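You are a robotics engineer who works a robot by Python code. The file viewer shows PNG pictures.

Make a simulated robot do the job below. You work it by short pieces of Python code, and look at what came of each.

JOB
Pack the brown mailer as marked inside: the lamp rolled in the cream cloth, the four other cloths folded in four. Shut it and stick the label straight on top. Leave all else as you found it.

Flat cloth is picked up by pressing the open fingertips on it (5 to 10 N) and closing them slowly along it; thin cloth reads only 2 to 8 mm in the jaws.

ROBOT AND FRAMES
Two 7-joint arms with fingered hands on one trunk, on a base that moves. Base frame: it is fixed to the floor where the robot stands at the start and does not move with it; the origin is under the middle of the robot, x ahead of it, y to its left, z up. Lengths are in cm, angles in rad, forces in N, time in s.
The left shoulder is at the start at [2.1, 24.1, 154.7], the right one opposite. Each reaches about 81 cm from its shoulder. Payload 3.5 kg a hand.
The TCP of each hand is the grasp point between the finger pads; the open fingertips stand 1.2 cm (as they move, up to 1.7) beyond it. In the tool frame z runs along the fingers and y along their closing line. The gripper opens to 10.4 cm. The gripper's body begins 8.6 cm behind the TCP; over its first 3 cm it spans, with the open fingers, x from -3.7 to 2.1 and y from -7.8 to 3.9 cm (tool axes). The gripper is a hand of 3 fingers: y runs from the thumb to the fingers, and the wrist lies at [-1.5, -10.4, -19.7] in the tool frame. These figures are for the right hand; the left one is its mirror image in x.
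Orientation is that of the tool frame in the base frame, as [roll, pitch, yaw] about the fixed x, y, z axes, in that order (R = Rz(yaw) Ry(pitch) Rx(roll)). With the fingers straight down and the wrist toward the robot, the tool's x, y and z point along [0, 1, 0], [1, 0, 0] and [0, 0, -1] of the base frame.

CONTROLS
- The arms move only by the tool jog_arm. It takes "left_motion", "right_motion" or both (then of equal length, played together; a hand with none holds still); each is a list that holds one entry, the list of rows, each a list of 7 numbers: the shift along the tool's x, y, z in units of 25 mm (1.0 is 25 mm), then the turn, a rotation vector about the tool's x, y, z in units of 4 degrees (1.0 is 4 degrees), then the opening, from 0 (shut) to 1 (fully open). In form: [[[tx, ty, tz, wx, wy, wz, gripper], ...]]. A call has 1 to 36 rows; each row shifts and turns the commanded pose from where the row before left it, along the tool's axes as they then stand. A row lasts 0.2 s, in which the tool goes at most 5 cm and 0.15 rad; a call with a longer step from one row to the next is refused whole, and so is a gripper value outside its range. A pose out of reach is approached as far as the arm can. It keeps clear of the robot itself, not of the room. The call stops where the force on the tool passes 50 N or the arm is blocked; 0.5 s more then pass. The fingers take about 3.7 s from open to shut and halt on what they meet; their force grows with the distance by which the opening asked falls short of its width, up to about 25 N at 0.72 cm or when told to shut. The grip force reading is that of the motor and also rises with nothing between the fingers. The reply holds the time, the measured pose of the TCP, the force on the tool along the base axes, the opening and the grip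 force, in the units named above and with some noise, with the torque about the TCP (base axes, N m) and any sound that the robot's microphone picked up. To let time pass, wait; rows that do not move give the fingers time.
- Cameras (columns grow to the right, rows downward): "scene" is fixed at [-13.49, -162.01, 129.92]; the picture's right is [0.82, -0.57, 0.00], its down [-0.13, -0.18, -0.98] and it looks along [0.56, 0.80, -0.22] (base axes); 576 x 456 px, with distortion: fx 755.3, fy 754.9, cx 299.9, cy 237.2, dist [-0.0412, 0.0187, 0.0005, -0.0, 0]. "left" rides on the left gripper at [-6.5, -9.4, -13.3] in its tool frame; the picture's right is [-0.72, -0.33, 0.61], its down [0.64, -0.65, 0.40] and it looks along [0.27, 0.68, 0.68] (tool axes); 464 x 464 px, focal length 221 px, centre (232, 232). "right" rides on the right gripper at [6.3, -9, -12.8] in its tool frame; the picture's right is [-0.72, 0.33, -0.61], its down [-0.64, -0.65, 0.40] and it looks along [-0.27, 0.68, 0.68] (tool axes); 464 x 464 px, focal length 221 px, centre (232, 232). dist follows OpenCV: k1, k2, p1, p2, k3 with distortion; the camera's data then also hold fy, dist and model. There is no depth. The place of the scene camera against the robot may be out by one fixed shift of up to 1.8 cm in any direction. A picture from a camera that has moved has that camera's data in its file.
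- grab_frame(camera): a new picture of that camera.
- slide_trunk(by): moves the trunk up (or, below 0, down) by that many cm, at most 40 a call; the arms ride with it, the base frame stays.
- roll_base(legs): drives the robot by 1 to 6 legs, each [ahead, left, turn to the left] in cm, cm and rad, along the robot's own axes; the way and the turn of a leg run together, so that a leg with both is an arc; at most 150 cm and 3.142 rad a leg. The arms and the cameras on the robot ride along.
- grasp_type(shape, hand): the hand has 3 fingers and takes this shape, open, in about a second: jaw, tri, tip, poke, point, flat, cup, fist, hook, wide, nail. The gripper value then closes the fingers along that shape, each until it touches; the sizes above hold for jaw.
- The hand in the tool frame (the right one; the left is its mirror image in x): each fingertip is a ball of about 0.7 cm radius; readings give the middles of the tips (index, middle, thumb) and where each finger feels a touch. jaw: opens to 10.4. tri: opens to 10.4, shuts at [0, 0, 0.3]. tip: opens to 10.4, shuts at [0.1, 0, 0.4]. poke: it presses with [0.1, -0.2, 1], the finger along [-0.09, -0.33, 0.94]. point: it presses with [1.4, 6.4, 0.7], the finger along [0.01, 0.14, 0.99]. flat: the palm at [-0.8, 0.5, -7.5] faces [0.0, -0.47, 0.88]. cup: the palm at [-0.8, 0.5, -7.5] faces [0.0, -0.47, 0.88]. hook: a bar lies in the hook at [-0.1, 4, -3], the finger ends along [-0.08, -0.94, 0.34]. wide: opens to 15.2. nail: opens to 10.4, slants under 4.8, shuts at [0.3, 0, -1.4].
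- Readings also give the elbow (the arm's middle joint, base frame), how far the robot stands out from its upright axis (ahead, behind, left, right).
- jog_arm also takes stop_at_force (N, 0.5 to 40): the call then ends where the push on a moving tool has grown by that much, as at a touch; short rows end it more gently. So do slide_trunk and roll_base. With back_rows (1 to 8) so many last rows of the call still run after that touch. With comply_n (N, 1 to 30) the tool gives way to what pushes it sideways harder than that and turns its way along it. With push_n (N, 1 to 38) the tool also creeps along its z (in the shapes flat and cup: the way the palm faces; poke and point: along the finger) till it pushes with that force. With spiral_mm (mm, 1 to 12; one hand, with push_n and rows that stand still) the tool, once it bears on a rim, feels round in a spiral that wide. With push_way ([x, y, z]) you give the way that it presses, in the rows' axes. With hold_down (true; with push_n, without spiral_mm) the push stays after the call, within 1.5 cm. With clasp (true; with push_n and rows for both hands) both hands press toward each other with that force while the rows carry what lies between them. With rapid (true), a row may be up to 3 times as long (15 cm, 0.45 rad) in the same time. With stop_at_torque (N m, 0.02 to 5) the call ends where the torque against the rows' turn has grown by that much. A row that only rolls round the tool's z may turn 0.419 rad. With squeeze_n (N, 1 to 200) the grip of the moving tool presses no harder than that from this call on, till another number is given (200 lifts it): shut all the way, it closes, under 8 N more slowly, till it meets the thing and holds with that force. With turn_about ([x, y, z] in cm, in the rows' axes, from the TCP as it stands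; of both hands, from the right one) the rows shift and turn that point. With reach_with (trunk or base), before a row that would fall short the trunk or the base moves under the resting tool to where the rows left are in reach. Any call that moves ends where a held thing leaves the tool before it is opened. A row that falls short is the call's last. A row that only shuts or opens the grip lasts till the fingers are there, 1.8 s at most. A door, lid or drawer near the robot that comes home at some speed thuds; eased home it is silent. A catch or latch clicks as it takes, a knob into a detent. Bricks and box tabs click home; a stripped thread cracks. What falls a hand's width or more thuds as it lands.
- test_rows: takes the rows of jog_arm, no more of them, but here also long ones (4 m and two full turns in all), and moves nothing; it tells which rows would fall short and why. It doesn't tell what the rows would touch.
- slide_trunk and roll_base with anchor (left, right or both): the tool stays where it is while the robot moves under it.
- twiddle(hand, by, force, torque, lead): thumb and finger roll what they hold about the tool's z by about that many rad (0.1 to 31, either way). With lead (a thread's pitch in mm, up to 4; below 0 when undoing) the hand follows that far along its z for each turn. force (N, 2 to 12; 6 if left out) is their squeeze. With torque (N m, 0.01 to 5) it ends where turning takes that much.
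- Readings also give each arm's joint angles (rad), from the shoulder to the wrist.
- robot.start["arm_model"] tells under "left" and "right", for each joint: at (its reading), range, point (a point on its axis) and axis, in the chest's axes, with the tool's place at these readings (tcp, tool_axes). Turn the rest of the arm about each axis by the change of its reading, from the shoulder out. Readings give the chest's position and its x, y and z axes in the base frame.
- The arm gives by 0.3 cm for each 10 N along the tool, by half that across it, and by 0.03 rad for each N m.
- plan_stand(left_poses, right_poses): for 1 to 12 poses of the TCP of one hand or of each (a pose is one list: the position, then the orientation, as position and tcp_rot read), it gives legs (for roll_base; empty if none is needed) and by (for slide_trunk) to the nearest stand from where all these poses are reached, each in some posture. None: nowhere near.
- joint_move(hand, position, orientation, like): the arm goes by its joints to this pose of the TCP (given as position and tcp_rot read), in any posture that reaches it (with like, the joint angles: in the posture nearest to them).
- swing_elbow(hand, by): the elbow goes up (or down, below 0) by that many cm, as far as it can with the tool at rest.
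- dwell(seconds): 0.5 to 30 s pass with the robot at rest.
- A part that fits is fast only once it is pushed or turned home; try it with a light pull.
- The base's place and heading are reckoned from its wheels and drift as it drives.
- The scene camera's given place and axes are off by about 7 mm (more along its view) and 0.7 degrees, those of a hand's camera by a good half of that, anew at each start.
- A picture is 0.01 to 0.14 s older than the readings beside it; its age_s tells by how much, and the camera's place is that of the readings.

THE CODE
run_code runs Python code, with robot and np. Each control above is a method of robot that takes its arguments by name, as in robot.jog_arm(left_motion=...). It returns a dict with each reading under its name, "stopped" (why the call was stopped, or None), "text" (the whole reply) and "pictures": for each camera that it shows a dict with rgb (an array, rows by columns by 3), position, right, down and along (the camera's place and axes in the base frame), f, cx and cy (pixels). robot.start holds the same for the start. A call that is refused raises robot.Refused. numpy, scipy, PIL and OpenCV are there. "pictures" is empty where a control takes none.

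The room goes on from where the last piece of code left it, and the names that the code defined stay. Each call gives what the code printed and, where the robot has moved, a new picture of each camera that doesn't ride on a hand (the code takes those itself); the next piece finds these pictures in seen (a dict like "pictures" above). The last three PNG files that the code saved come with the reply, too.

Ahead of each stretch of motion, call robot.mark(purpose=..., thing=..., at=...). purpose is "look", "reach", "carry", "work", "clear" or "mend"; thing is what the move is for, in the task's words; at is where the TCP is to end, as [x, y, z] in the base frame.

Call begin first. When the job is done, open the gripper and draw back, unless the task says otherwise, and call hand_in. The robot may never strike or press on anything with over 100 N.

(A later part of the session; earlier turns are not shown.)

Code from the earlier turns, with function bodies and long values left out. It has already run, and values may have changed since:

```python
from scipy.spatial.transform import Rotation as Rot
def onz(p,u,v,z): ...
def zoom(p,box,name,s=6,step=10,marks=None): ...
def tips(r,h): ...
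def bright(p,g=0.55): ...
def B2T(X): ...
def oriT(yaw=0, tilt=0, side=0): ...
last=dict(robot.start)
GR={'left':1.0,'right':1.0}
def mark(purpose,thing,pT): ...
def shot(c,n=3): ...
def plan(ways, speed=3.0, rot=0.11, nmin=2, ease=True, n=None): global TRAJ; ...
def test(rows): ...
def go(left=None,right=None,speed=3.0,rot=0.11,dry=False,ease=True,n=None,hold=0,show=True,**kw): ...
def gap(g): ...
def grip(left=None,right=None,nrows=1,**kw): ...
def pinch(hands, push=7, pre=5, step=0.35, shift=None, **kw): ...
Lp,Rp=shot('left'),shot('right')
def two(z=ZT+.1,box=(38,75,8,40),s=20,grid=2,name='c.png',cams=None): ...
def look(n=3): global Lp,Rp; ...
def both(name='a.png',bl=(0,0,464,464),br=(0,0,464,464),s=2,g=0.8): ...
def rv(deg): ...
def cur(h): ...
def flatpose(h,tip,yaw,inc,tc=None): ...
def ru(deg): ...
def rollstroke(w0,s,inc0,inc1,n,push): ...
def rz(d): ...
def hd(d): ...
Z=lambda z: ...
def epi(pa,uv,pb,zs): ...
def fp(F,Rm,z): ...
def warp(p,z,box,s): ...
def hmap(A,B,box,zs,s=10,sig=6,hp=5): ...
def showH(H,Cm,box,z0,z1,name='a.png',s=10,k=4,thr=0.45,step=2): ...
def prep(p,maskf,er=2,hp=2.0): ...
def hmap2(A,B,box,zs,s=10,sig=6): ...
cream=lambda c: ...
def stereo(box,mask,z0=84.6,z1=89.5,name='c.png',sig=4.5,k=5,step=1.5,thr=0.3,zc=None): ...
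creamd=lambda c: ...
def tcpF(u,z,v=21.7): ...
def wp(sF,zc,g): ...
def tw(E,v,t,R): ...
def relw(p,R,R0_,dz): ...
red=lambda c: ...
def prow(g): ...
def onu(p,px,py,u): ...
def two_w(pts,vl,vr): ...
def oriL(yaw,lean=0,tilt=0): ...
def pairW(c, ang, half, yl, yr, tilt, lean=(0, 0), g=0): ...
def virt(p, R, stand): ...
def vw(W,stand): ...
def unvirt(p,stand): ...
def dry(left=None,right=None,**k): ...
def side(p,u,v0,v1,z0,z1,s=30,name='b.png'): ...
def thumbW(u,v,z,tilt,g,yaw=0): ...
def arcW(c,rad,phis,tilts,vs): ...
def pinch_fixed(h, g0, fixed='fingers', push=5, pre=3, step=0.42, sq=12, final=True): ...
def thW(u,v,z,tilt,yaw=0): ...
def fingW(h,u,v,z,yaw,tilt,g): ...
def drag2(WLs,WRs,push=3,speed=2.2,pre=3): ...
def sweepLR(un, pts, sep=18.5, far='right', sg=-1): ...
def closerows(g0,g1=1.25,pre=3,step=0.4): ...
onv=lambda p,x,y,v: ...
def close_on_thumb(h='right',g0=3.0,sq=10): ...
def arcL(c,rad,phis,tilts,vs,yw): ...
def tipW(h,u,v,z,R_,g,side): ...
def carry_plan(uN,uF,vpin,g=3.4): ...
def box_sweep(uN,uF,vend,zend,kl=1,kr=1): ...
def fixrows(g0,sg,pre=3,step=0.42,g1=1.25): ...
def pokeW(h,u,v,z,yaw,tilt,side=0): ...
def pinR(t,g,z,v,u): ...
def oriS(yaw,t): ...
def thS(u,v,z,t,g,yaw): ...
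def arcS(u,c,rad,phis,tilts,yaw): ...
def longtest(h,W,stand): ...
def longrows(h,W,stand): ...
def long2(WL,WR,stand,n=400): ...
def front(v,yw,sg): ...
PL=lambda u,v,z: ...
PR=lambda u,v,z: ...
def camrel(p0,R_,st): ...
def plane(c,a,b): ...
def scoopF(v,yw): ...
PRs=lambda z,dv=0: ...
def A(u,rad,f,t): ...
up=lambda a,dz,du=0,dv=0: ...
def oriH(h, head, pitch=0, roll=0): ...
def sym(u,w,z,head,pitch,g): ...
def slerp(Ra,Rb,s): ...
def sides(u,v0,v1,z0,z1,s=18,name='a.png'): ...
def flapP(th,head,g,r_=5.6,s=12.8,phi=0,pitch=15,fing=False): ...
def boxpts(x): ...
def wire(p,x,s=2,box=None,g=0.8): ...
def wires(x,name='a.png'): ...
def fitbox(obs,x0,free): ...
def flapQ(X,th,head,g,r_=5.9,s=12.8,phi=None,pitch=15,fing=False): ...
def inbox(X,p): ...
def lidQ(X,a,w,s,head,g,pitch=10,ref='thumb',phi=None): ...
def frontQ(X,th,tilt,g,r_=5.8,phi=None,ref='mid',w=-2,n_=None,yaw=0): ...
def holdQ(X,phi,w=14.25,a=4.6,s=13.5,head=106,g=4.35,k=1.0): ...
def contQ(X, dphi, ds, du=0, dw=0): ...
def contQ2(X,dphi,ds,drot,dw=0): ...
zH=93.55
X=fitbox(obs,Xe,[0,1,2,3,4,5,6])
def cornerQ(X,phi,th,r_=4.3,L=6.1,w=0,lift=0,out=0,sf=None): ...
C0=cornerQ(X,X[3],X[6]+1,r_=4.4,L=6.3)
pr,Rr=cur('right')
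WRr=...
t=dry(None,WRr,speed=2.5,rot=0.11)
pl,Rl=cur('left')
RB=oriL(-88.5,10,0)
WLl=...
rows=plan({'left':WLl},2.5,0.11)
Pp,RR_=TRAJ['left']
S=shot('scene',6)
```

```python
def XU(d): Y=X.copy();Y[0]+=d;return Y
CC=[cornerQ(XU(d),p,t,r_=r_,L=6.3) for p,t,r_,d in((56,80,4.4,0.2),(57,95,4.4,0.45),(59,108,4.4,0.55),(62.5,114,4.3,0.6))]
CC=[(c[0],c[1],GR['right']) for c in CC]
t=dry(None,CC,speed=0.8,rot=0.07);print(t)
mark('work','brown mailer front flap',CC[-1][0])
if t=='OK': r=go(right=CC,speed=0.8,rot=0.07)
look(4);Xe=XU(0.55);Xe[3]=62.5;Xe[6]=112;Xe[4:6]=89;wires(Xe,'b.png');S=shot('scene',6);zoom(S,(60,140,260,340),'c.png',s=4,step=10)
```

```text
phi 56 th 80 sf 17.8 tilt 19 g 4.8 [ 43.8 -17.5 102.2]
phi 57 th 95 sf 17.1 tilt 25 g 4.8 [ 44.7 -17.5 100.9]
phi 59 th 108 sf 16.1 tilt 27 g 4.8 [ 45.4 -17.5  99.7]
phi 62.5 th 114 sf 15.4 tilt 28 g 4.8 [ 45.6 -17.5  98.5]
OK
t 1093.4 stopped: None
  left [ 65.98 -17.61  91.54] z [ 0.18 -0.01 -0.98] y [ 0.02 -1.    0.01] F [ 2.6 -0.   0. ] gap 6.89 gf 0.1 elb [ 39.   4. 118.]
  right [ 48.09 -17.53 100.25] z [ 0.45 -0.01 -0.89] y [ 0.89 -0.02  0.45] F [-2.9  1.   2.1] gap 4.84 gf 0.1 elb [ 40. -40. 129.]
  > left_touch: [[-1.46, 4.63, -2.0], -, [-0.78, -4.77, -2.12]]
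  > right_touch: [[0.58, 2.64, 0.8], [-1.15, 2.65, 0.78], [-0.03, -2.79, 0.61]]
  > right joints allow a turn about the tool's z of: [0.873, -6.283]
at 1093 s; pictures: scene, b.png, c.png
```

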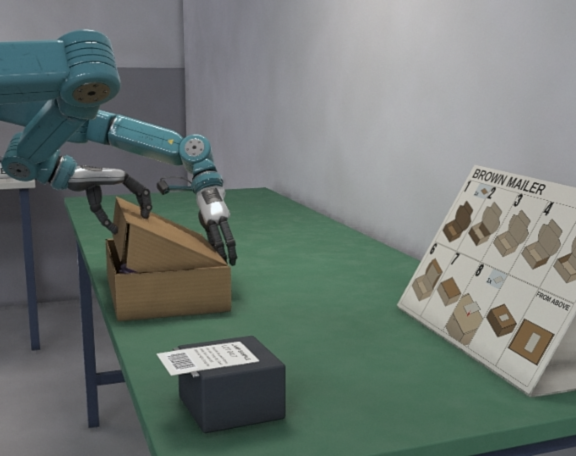

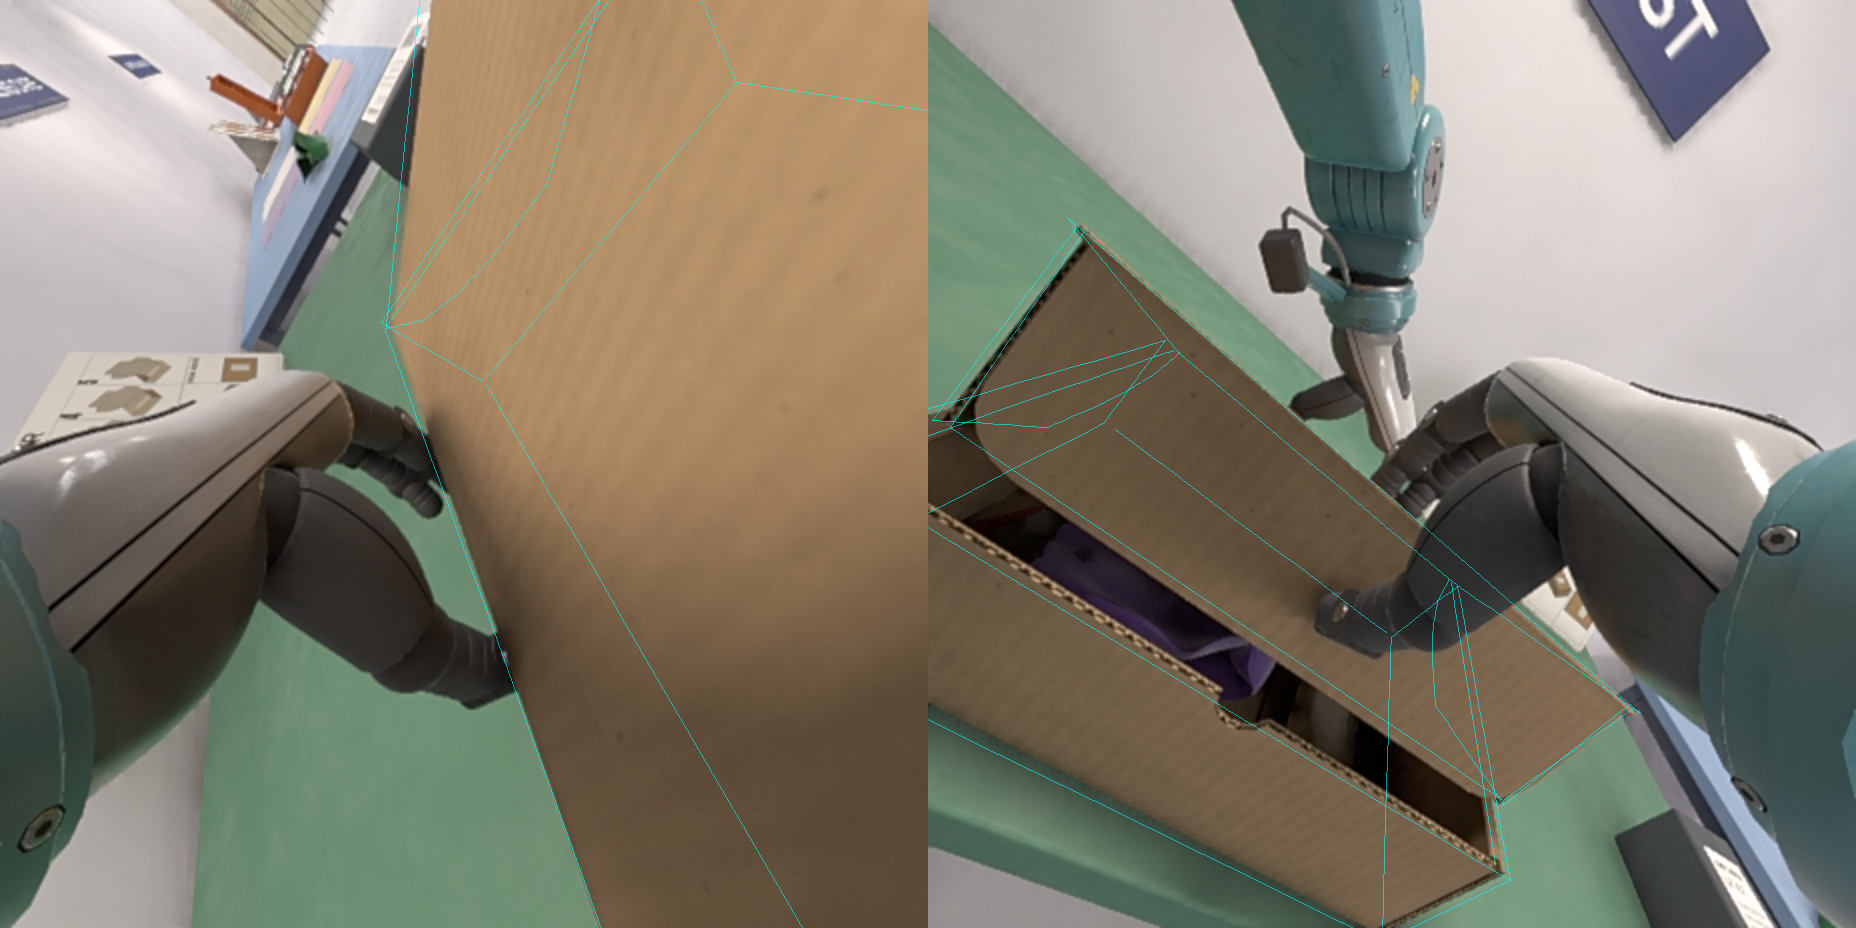

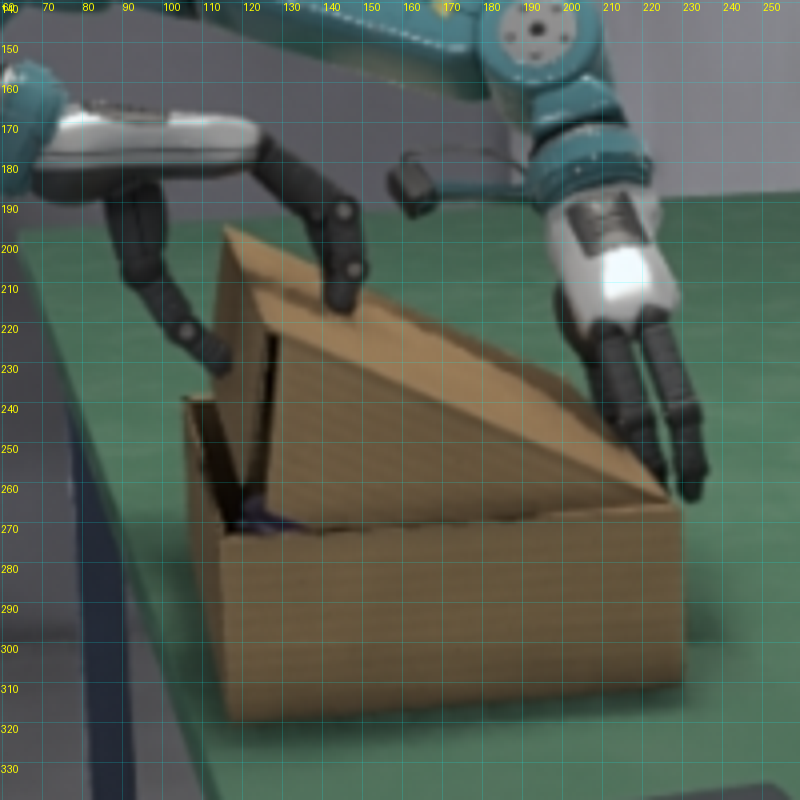

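```python
X=Xe.copy();X[0]=64.45;X[2]=-1.2
CC=[cornerQ(X,p,t,r_=r_,L=6.3) for p,t,r_ in((66,112,4.2),(69.5,109,4.1),(72.5,104.5,4.0))]
CC=[(c[0],c[1],GR['right']) for c in CC]
t=dry(None,CC,speed=0.7,rot=0.07);print(t)
mark('work','brown mailer front flap',CC[-1][0])
if t=='OK': r=go(right=CC,speed=0.7,rot=0.07,stop_at_force=8)
look(4);Xe=X.copy();Xe[3]=72.5;Xe[6]=104;both('b.png',s=2);S=shot('scene',6);zoom(S,(60,140,260,340),'c.png',s=4,step=10)
```

```text
phi 66 th 112 sf 15.5 tilt 30 g 4.8 [ 45.2 -17.6  97.5]
phi 69.5 th 109 sf 15.7 tilt 33 g 4.8 [ 44.8 -17.6  96.4]
phi 72.5 th 104.5 sf 15.9 tilt 35 g 4.8 [ 44.3 -17.6  95.6]
OK
t 1095.3 stopped: None
  left [ 65.99 -17.61  91.5 ] z [ 0.18 -0.01 -0.98] y [ 0.02 -1.    0.01] F [1.8 0.3 0. ] gap 5.89 gf 1.9 elb [ 39.   5. 118.]
  right [ 47.   -17.56  97.53] z [ 0.56 -0.01 -0.83] y [ 0.83 -0.02  0.56] F [0.3 1.4 1.5] gap 4.97 gf 0.1 elb [ 40. -39. 122.]
  > left_touch: [[-1.41, 4.29, -1.99], -, [-0.95, -4.32, -2.13]]
  > right_touch: [[0.59, 2.82, 0.67], [-1.09, 2.82, 0.84], [0.0, -2.73, 0.6]]
  > right joints allow a turn about the tool's z of: [0.524, -2.094]
at 1095 s; pictures: scene, b.png, c.png
```

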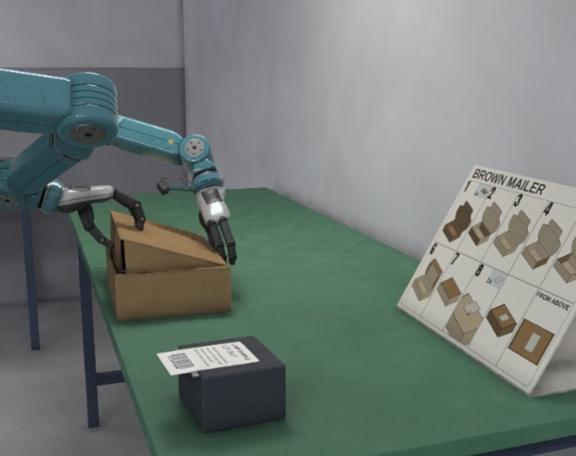

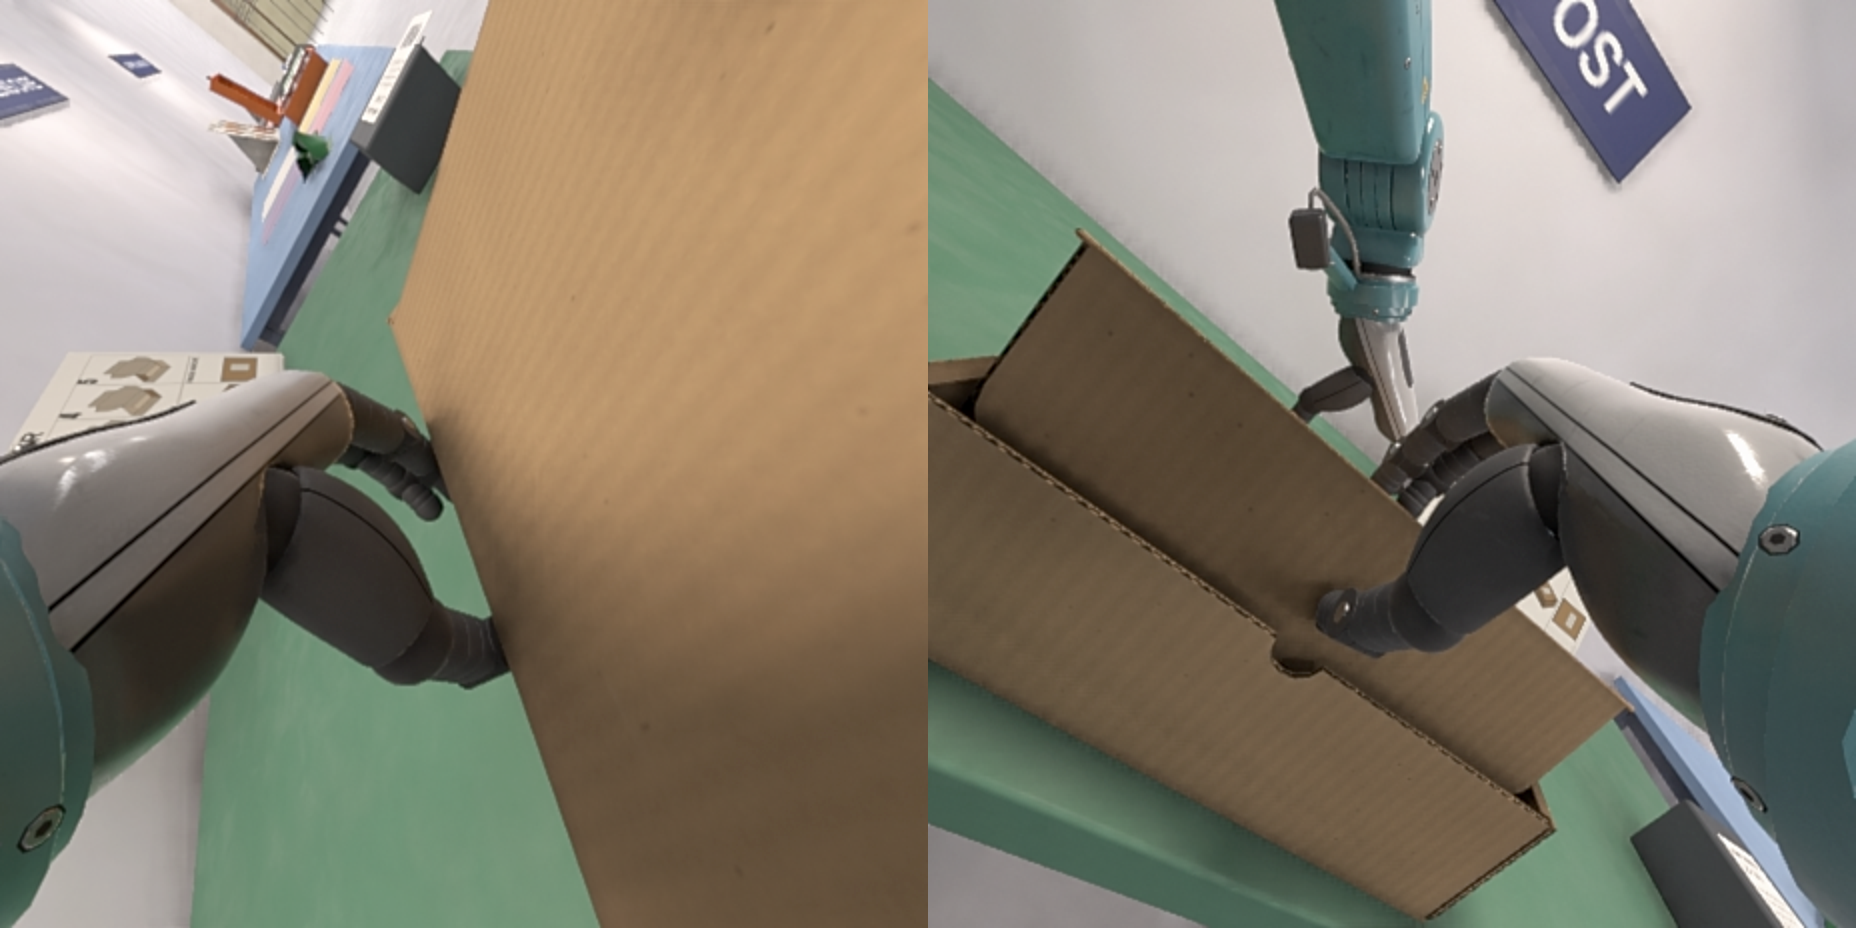

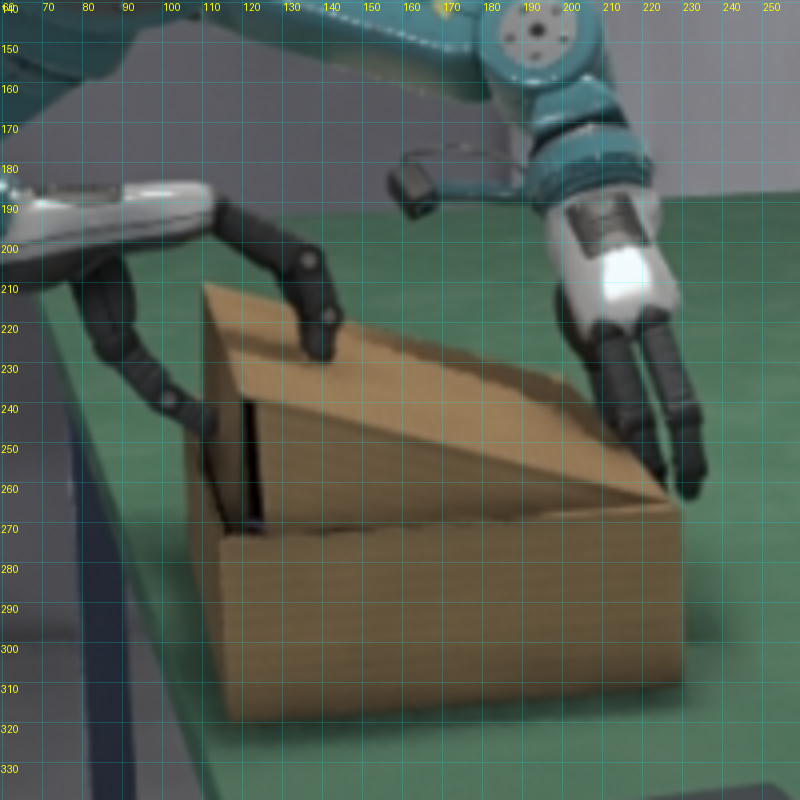

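```python
def topQ(X,phi,s,tilt,g,w=0,dz=0):
    Rz=Rot.from_euler('z',X[2],degrees=True).as_matrix();ph=np.radians(phi);a=-0.85
    P=np.array([X[0],X[1],zH+dz])+Rz@np.array([-s*np.sin(ph)-a*np.cos(ph),w,s*np.cos(ph)-a*np.sin(ph)]);R_=Rz@oriT(0,tilt)
    return (list(P-R_@np.array([-0.25,g/2+0.72,0.37])),R_,gap(g))
print([inbox(Xe,B2T(t)) for t in tips(last,'right')])
WR=[topQ(X,73.5,16.1,30,6.2),topQ(X,77,16.4,26,6.6),topQ(X,83,16.5,24,6.6),topQ(X,88,16.5,24,6.6)]
pl,Rl=cur('left')
WL=[(pl+[0.6,0,1.5],Rl,gap(6)),(pl+[0.6,1,6],Rl,gap(6)),([64,-9,101.5],oriL(-75,10,5),gap(5)),([60,-2,103],oriL(-50,10,8),gap(4))]
t=dry(WL,WR,speed=2.2,rot=0.09);print(t)
mark('work','brown mailer lid',WR[-1][0])
if t=='OK':
    r=go(left=WL,right=WR,speed=2.2,rot=0.09)
    if not r['stopped']: r=go(right=[topQ(X,90,16.5,24,6.6,dz=-0.7)],speed=0.25,stop_at_force=8,ease=False)
look(4);both('b.png',s=2);S=shot('scene',6);zoom(S,(60,170,260,340),'c.png',s=4,step=10)
print([B2T(t).round(2) for t in tips(last,'right')])
```

```text
[array([ -0.78, -13.  ,  15.56]), array([ -0.88, -12.61,  15.57]), array([  4.23, -13.51,  19.73])]
left hand would fall short: row 16 (row 16: joint 3, 7 at its end (1 is at the shoulder); short by 0.6 cm and 0.035 rad; another posture of the arm reaches the last pose; with reach_with the robot looks for a place from which the rows are in reach)
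right hand would fall short: row 4, 5 (row 4: the arm would meet the robot's body; short by 0.4 cm and 0.035 rad; another posture of the arm reaches the last pose; with re
[array([ 49.86, -16.98,  98.97]), array([ 49.84, -18.77,  99.07]), array([ 44.37, -17.38,  95.45])]
at 1095 s; pictures: scene, b.png, c.png
```

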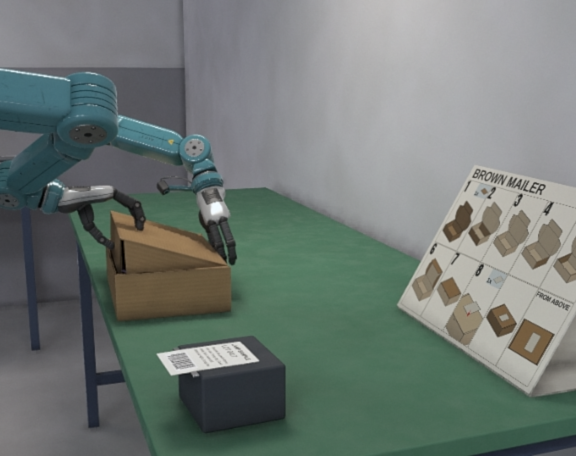

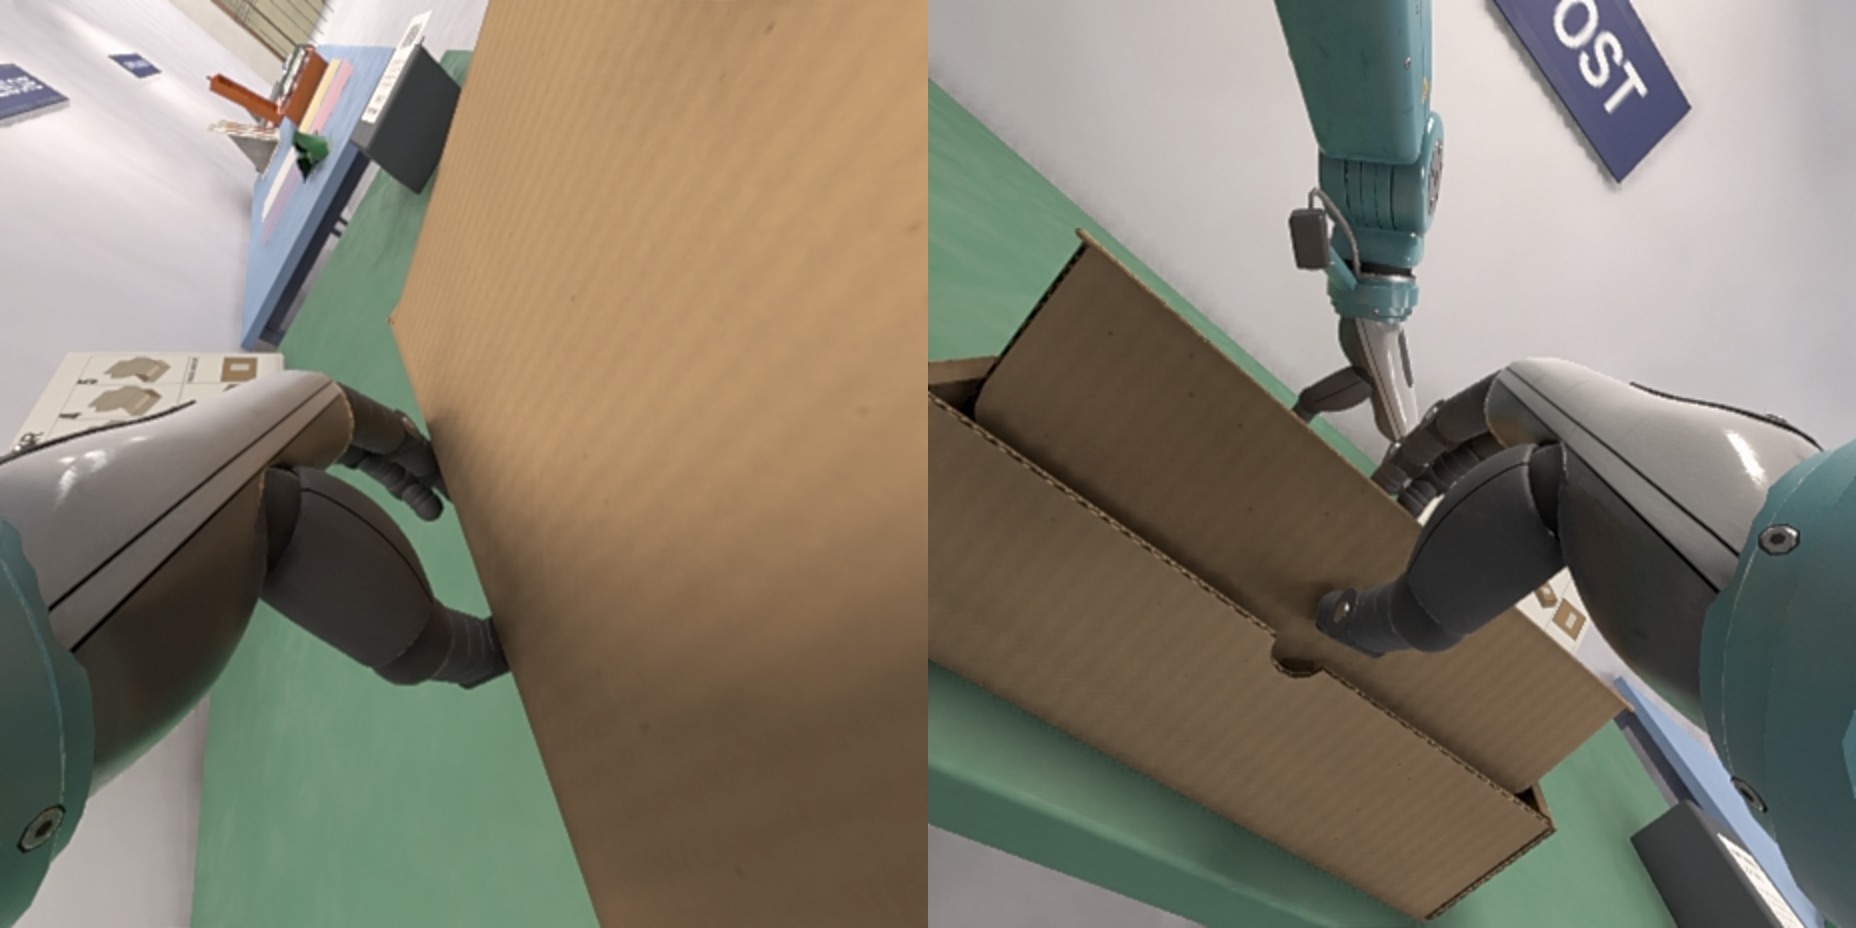

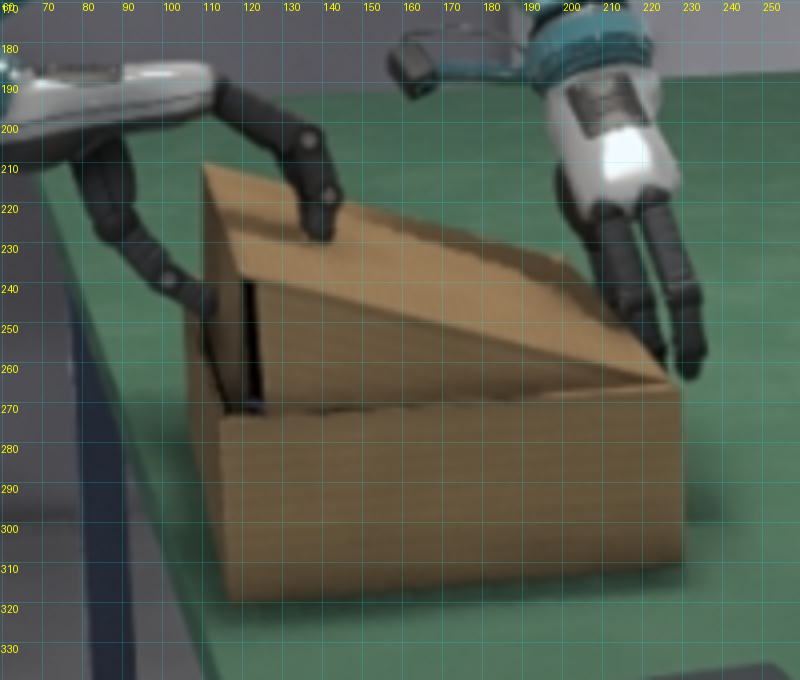

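```python
def topQ(X,phi,s,tilt,g,w=0,dz=0,yaw=0):
    Rz=Rot.from_euler('z',X[2],degrees=True).as_matrix();ph=np.radians(phi);a=-0.85
    P=np.array([X[0],X[1],zH+dz])+Rz@np.array([-s*np.sin(ph)-a*np.cos(ph),w,s*np.cos(ph)-a*np.sin(ph)]);R_=Rz@oriT(yaw,tilt)
    return (list(P-R_@np.array([-0.25,g/2+0.72,0.37])),R_,gap(g))
WL=[(pl+[0.6,0,1.5],Rl,gap(6)),(pl+[0.6,1,6],Rl,gap(6)),([64,-10,101],oriL(-80,12,8),gap(5)),([60,-3,103],oriL(-65,14,18),gap(4))]
print(last['left_joint angles'],last['right_joint angles'],dry(WL,None,speed=2.2,rot=0.09)[:200])
for y_,t_ in((0,10),(12,24),(12,15),(25,22)):
    WR=[topQ(X,73.5,15.9,35-0.4*(35-t_),6.0,yaw=0.4*y_),topQ(X,77,16.2,35-0.8*(35-t_),6.5,yaw=0.8*y_),topQ(X,83,16.3,t_,6.5,yaw=y_),topQ(X,88,16.3,t_,6.5,yaw=y_)]
    print(y_,t_,dry(WL,WR,speed=2.2,rot=0.09)[:200])
```

```text
[1.396, 0.042, -1.627, 0.567, -1.054, 0.89, 1.796] [1.581, -0.009, -2.201, 2.091, 0.239, -1.943, 2.311] OK
0 10 OK
12 24 OK
12 15 OK
25 22 OK
at 1095 s; pictures: scene
```

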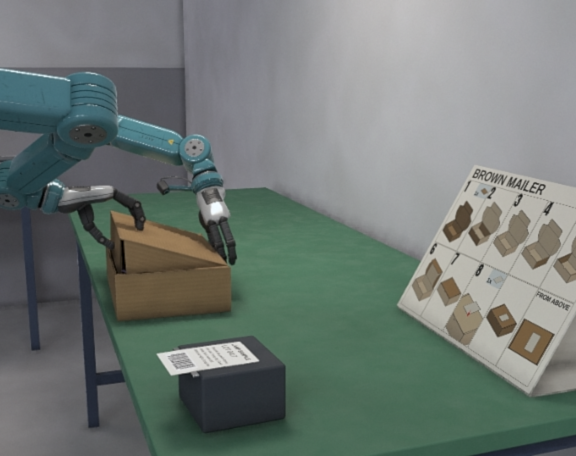

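```python
y_,t_=12,24
WR=[topQ(X,73.5,15.9,35-0.4*(35-t_),6.0,yaw=0.4*y_,w=0.1),topQ(X,77,16.2,35-0.8*(35-t_),6.5,yaw=0.8*y_,w=0.2),topQ(X,83,16.3,t_,6.5,yaw=y_,w=0.3),topQ(X,88,16.3,t_,6.5,yaw=y_,w=0.3)]
t=dry(WL,WR,speed=2.2,rot=0.09);print(t)
mark('work','brown mailer lid',WR[-1][0])
if t=='OK':
    r=go(left=WL,right=WR,speed=2.2,rot=0.09)
    if not r['stopped']: r=go(right=[topQ(X,90,16.3,t_,6.5,dz=-0.9,yaw=y_,w=0.3)],speed=0.25,stop_at_force=7,ease=False)
look(4);both('b.png',s=2);S=shot('scene',6);zoom(S,(60,170,260,340),'c.png',s=4,step=10)
print([B2T(t).round(2) for t in tips(last,'right')])
```

```text
OK
t 1099.2 stopped: None
  left [ 60.02  -3.02 103.09] z [ 0.36 -0.28 -0.89] y [ 0.32 -0.86  0.4 ] F [ 0.1 -0.3 -0.2] gap 3.94 gf 0.0 elb [ 30.  29. 123.]
  right [ 44.46 -17.89  93.65] z [ 0.41  0.08 -0.91] y [0.9  0.16 0.41] F [-0.3 -1.2  1.9] gap 6.64 gf 0.2 elb [ 39. -46. 118.]
  > right_touch: [-, [-0.98, 3.87, 1.24], -]
  > left joints allow a turn about the tool's z of: [4.887, 0.0]
  > right joints allow a turn about the tool's z of: [0.524, -6.283]
t 1101.2 stopped: stopped in row 6 (right hand): the force on the tool changed by as much as was asked; the commanded pose now lies on the row's line, as far along as the tool got
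  left [ 59.98  -3.04 103.03] z [ 0.36 -0.28 -0.89] y [ 0.32 -0.86  0.4 ] F [-0.3  0.4  0.1] gap 3.94 gf 0.1 elb [ 30.  29. 122.]
  right [ 44.48 -17.85  92.58] z [ 0.41  0.08 -0.91] y [0.89 0.17 0.41] F [-0.3 -1.2  2.9] gap 6.67 gf 0.1 elb [ 38. -47. 116.]
  > right_touch: [-, [-1.08, 3.91, 1.17], -]
  > right joints allow a turn about the tool's z of: [0.524, -6.283]
  > stopped in row 6 (right hand): the force on the tool changed by as much as was asked; the commanded pose now lies on the row's line, as far along as the tool got
[array([ 48.12, -16.53,  94.03]), array([ 48.37, -18.21,  94.06]), array([ 40.91, -18.56,  90.71])]
at 1101 s; pictures: scene, b.png, c.png
```

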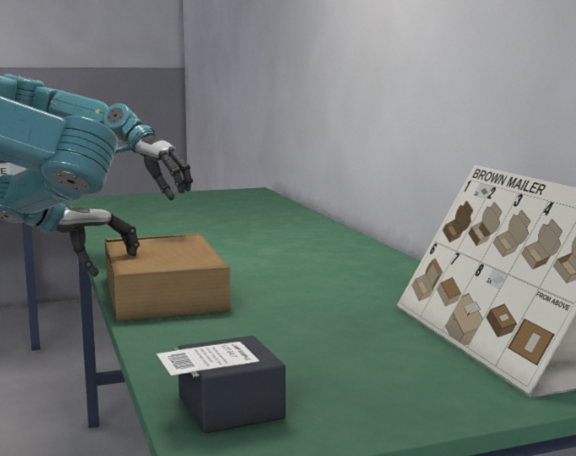

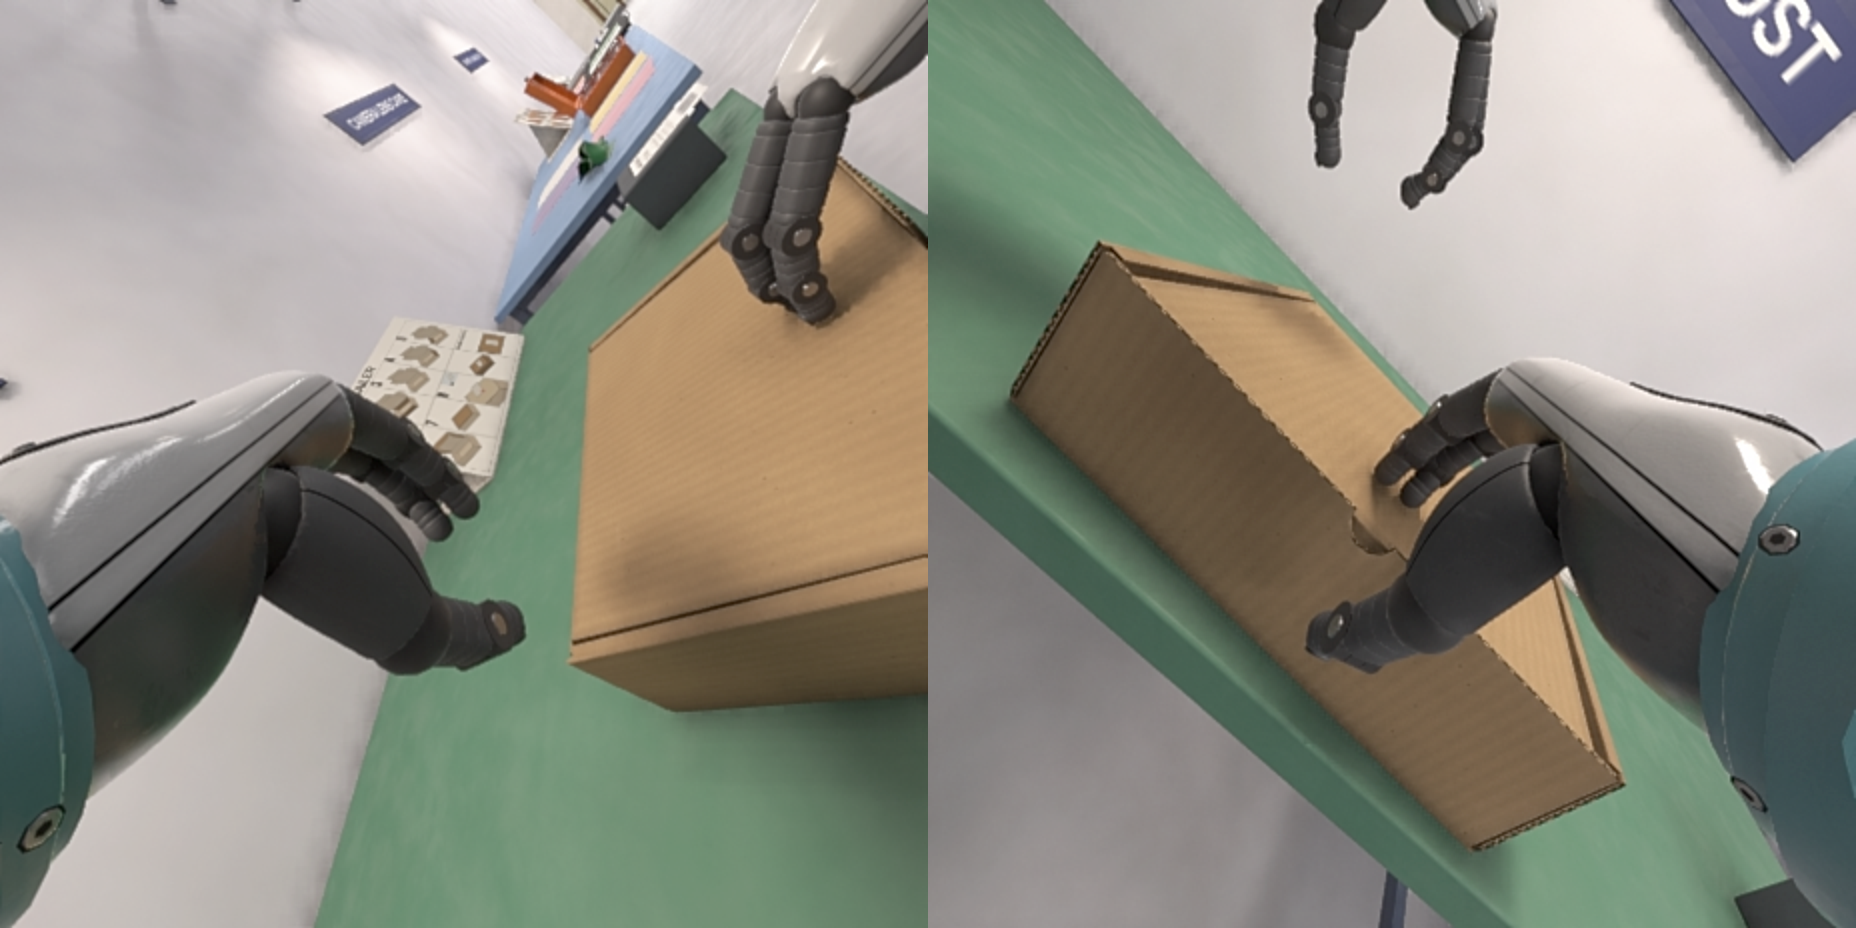

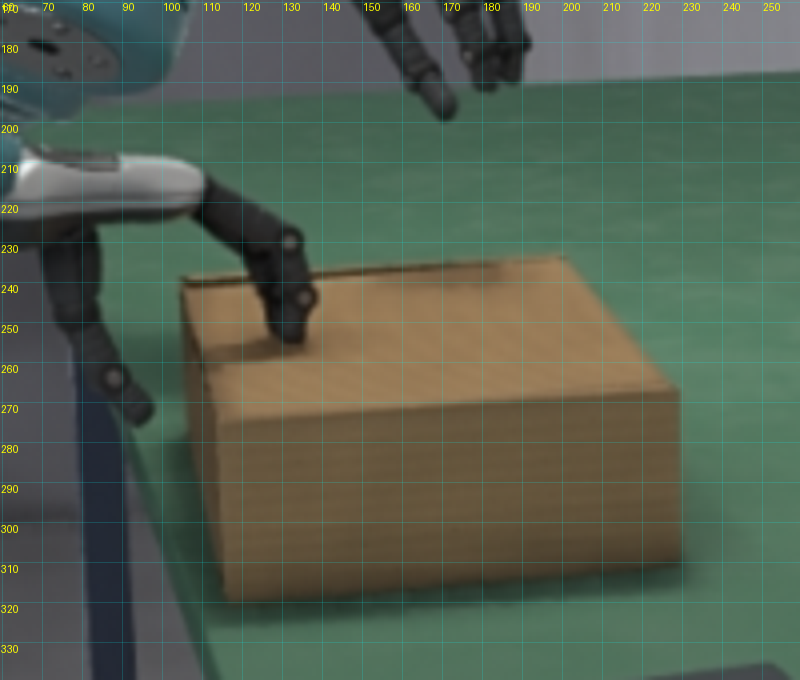

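```python
def thR(u,v,z,yaw,tilt,g): return tipW('right',u,v,z,oriT(yaw,tilt),g,'thumb')
W=[thR(41.8,-18.3,91.2,11,29,6.5),thR(43.3,-18.2,91.2,10,32,6.5),thR(46.9,-18.2,91.2,10,32,6.5)]
W=[(w[0],w[1],GR['right']) for w in W]
t=dry(None,W,speed=0.8);print(t)
mark('mend','brown mailer',W[-1][0])
if t=='OK': r=go(right=W,speed=0.8,stop_at_force=8)
look(4);both('b.png',s=2);S=shot('scene',6);zoom(S,(70,170,270,340),'c.png',s=4,step=10)
print([B2T(t).round(2) for t in tips(last,'right')])
```

```text
OK
t 1104.3 stopped: None
  left [ 60.01  -3.02 103.02] z [ 0.36 -0.28 -0.89] y [ 0.32 -0.86  0.4 ] F [ 0.1  0.4 -0.2] gap 3.94 gf 0.1 elb [ 30.  29. 122.]
  right [ 50.13 -17.57  93.55] z [ 0.51  0.09 -0.85] y [0.84 0.15 0.52] F [-0.4  0.5 -0.2] gap 6.47 gf 0.1 elb [ 38. -47. 117.]
  > right_touch: [-, -, [-0.2, -3.54, 0.59]]
  > right joints allow a turn about the tool's z of: [1.222, -6.283]
[array([ 53.61, -16.35,  95.3 ]), array([ 53.82, -18.06,  95.23]), array([ 46.81, -18.17,  91.11])]
at 1104 s; pictures: scene, b.png, c.png
```

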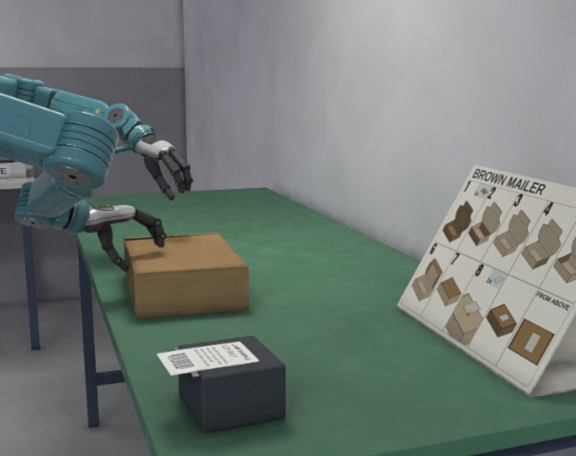

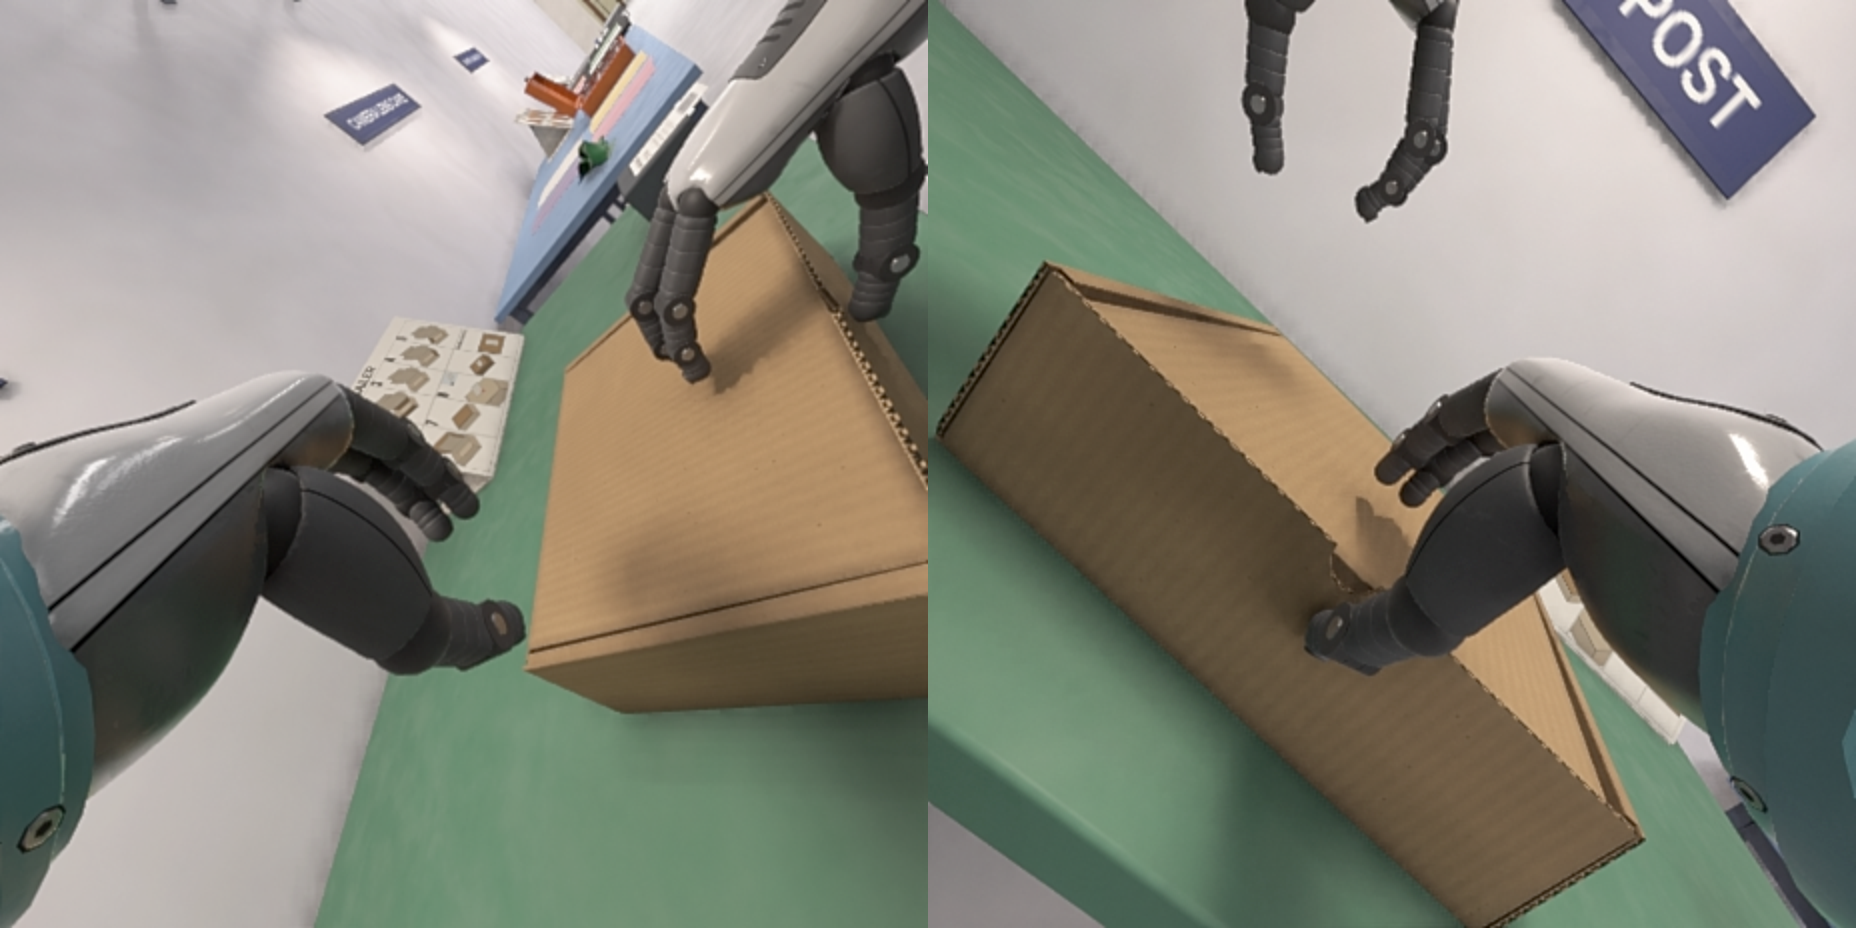

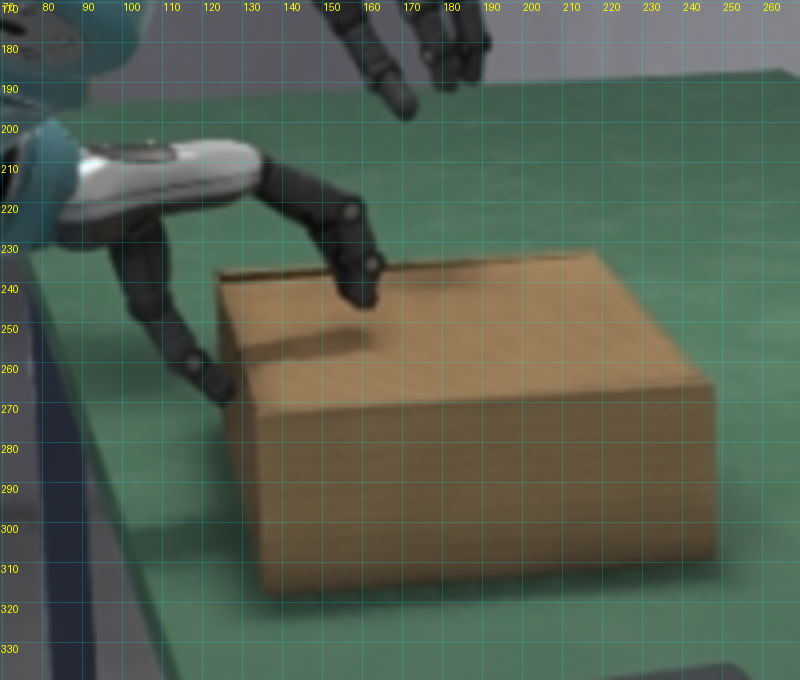

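```python
S=shot('scene',12);zoom(S,(145,325,300,440),'a.png',s=9,step=10)
zoom(bright(Lp,0.8),(295,30,375,125),'b.png',s=10,step=10)
```

```text
at 1104 s; pictures: a.png, b.png
```

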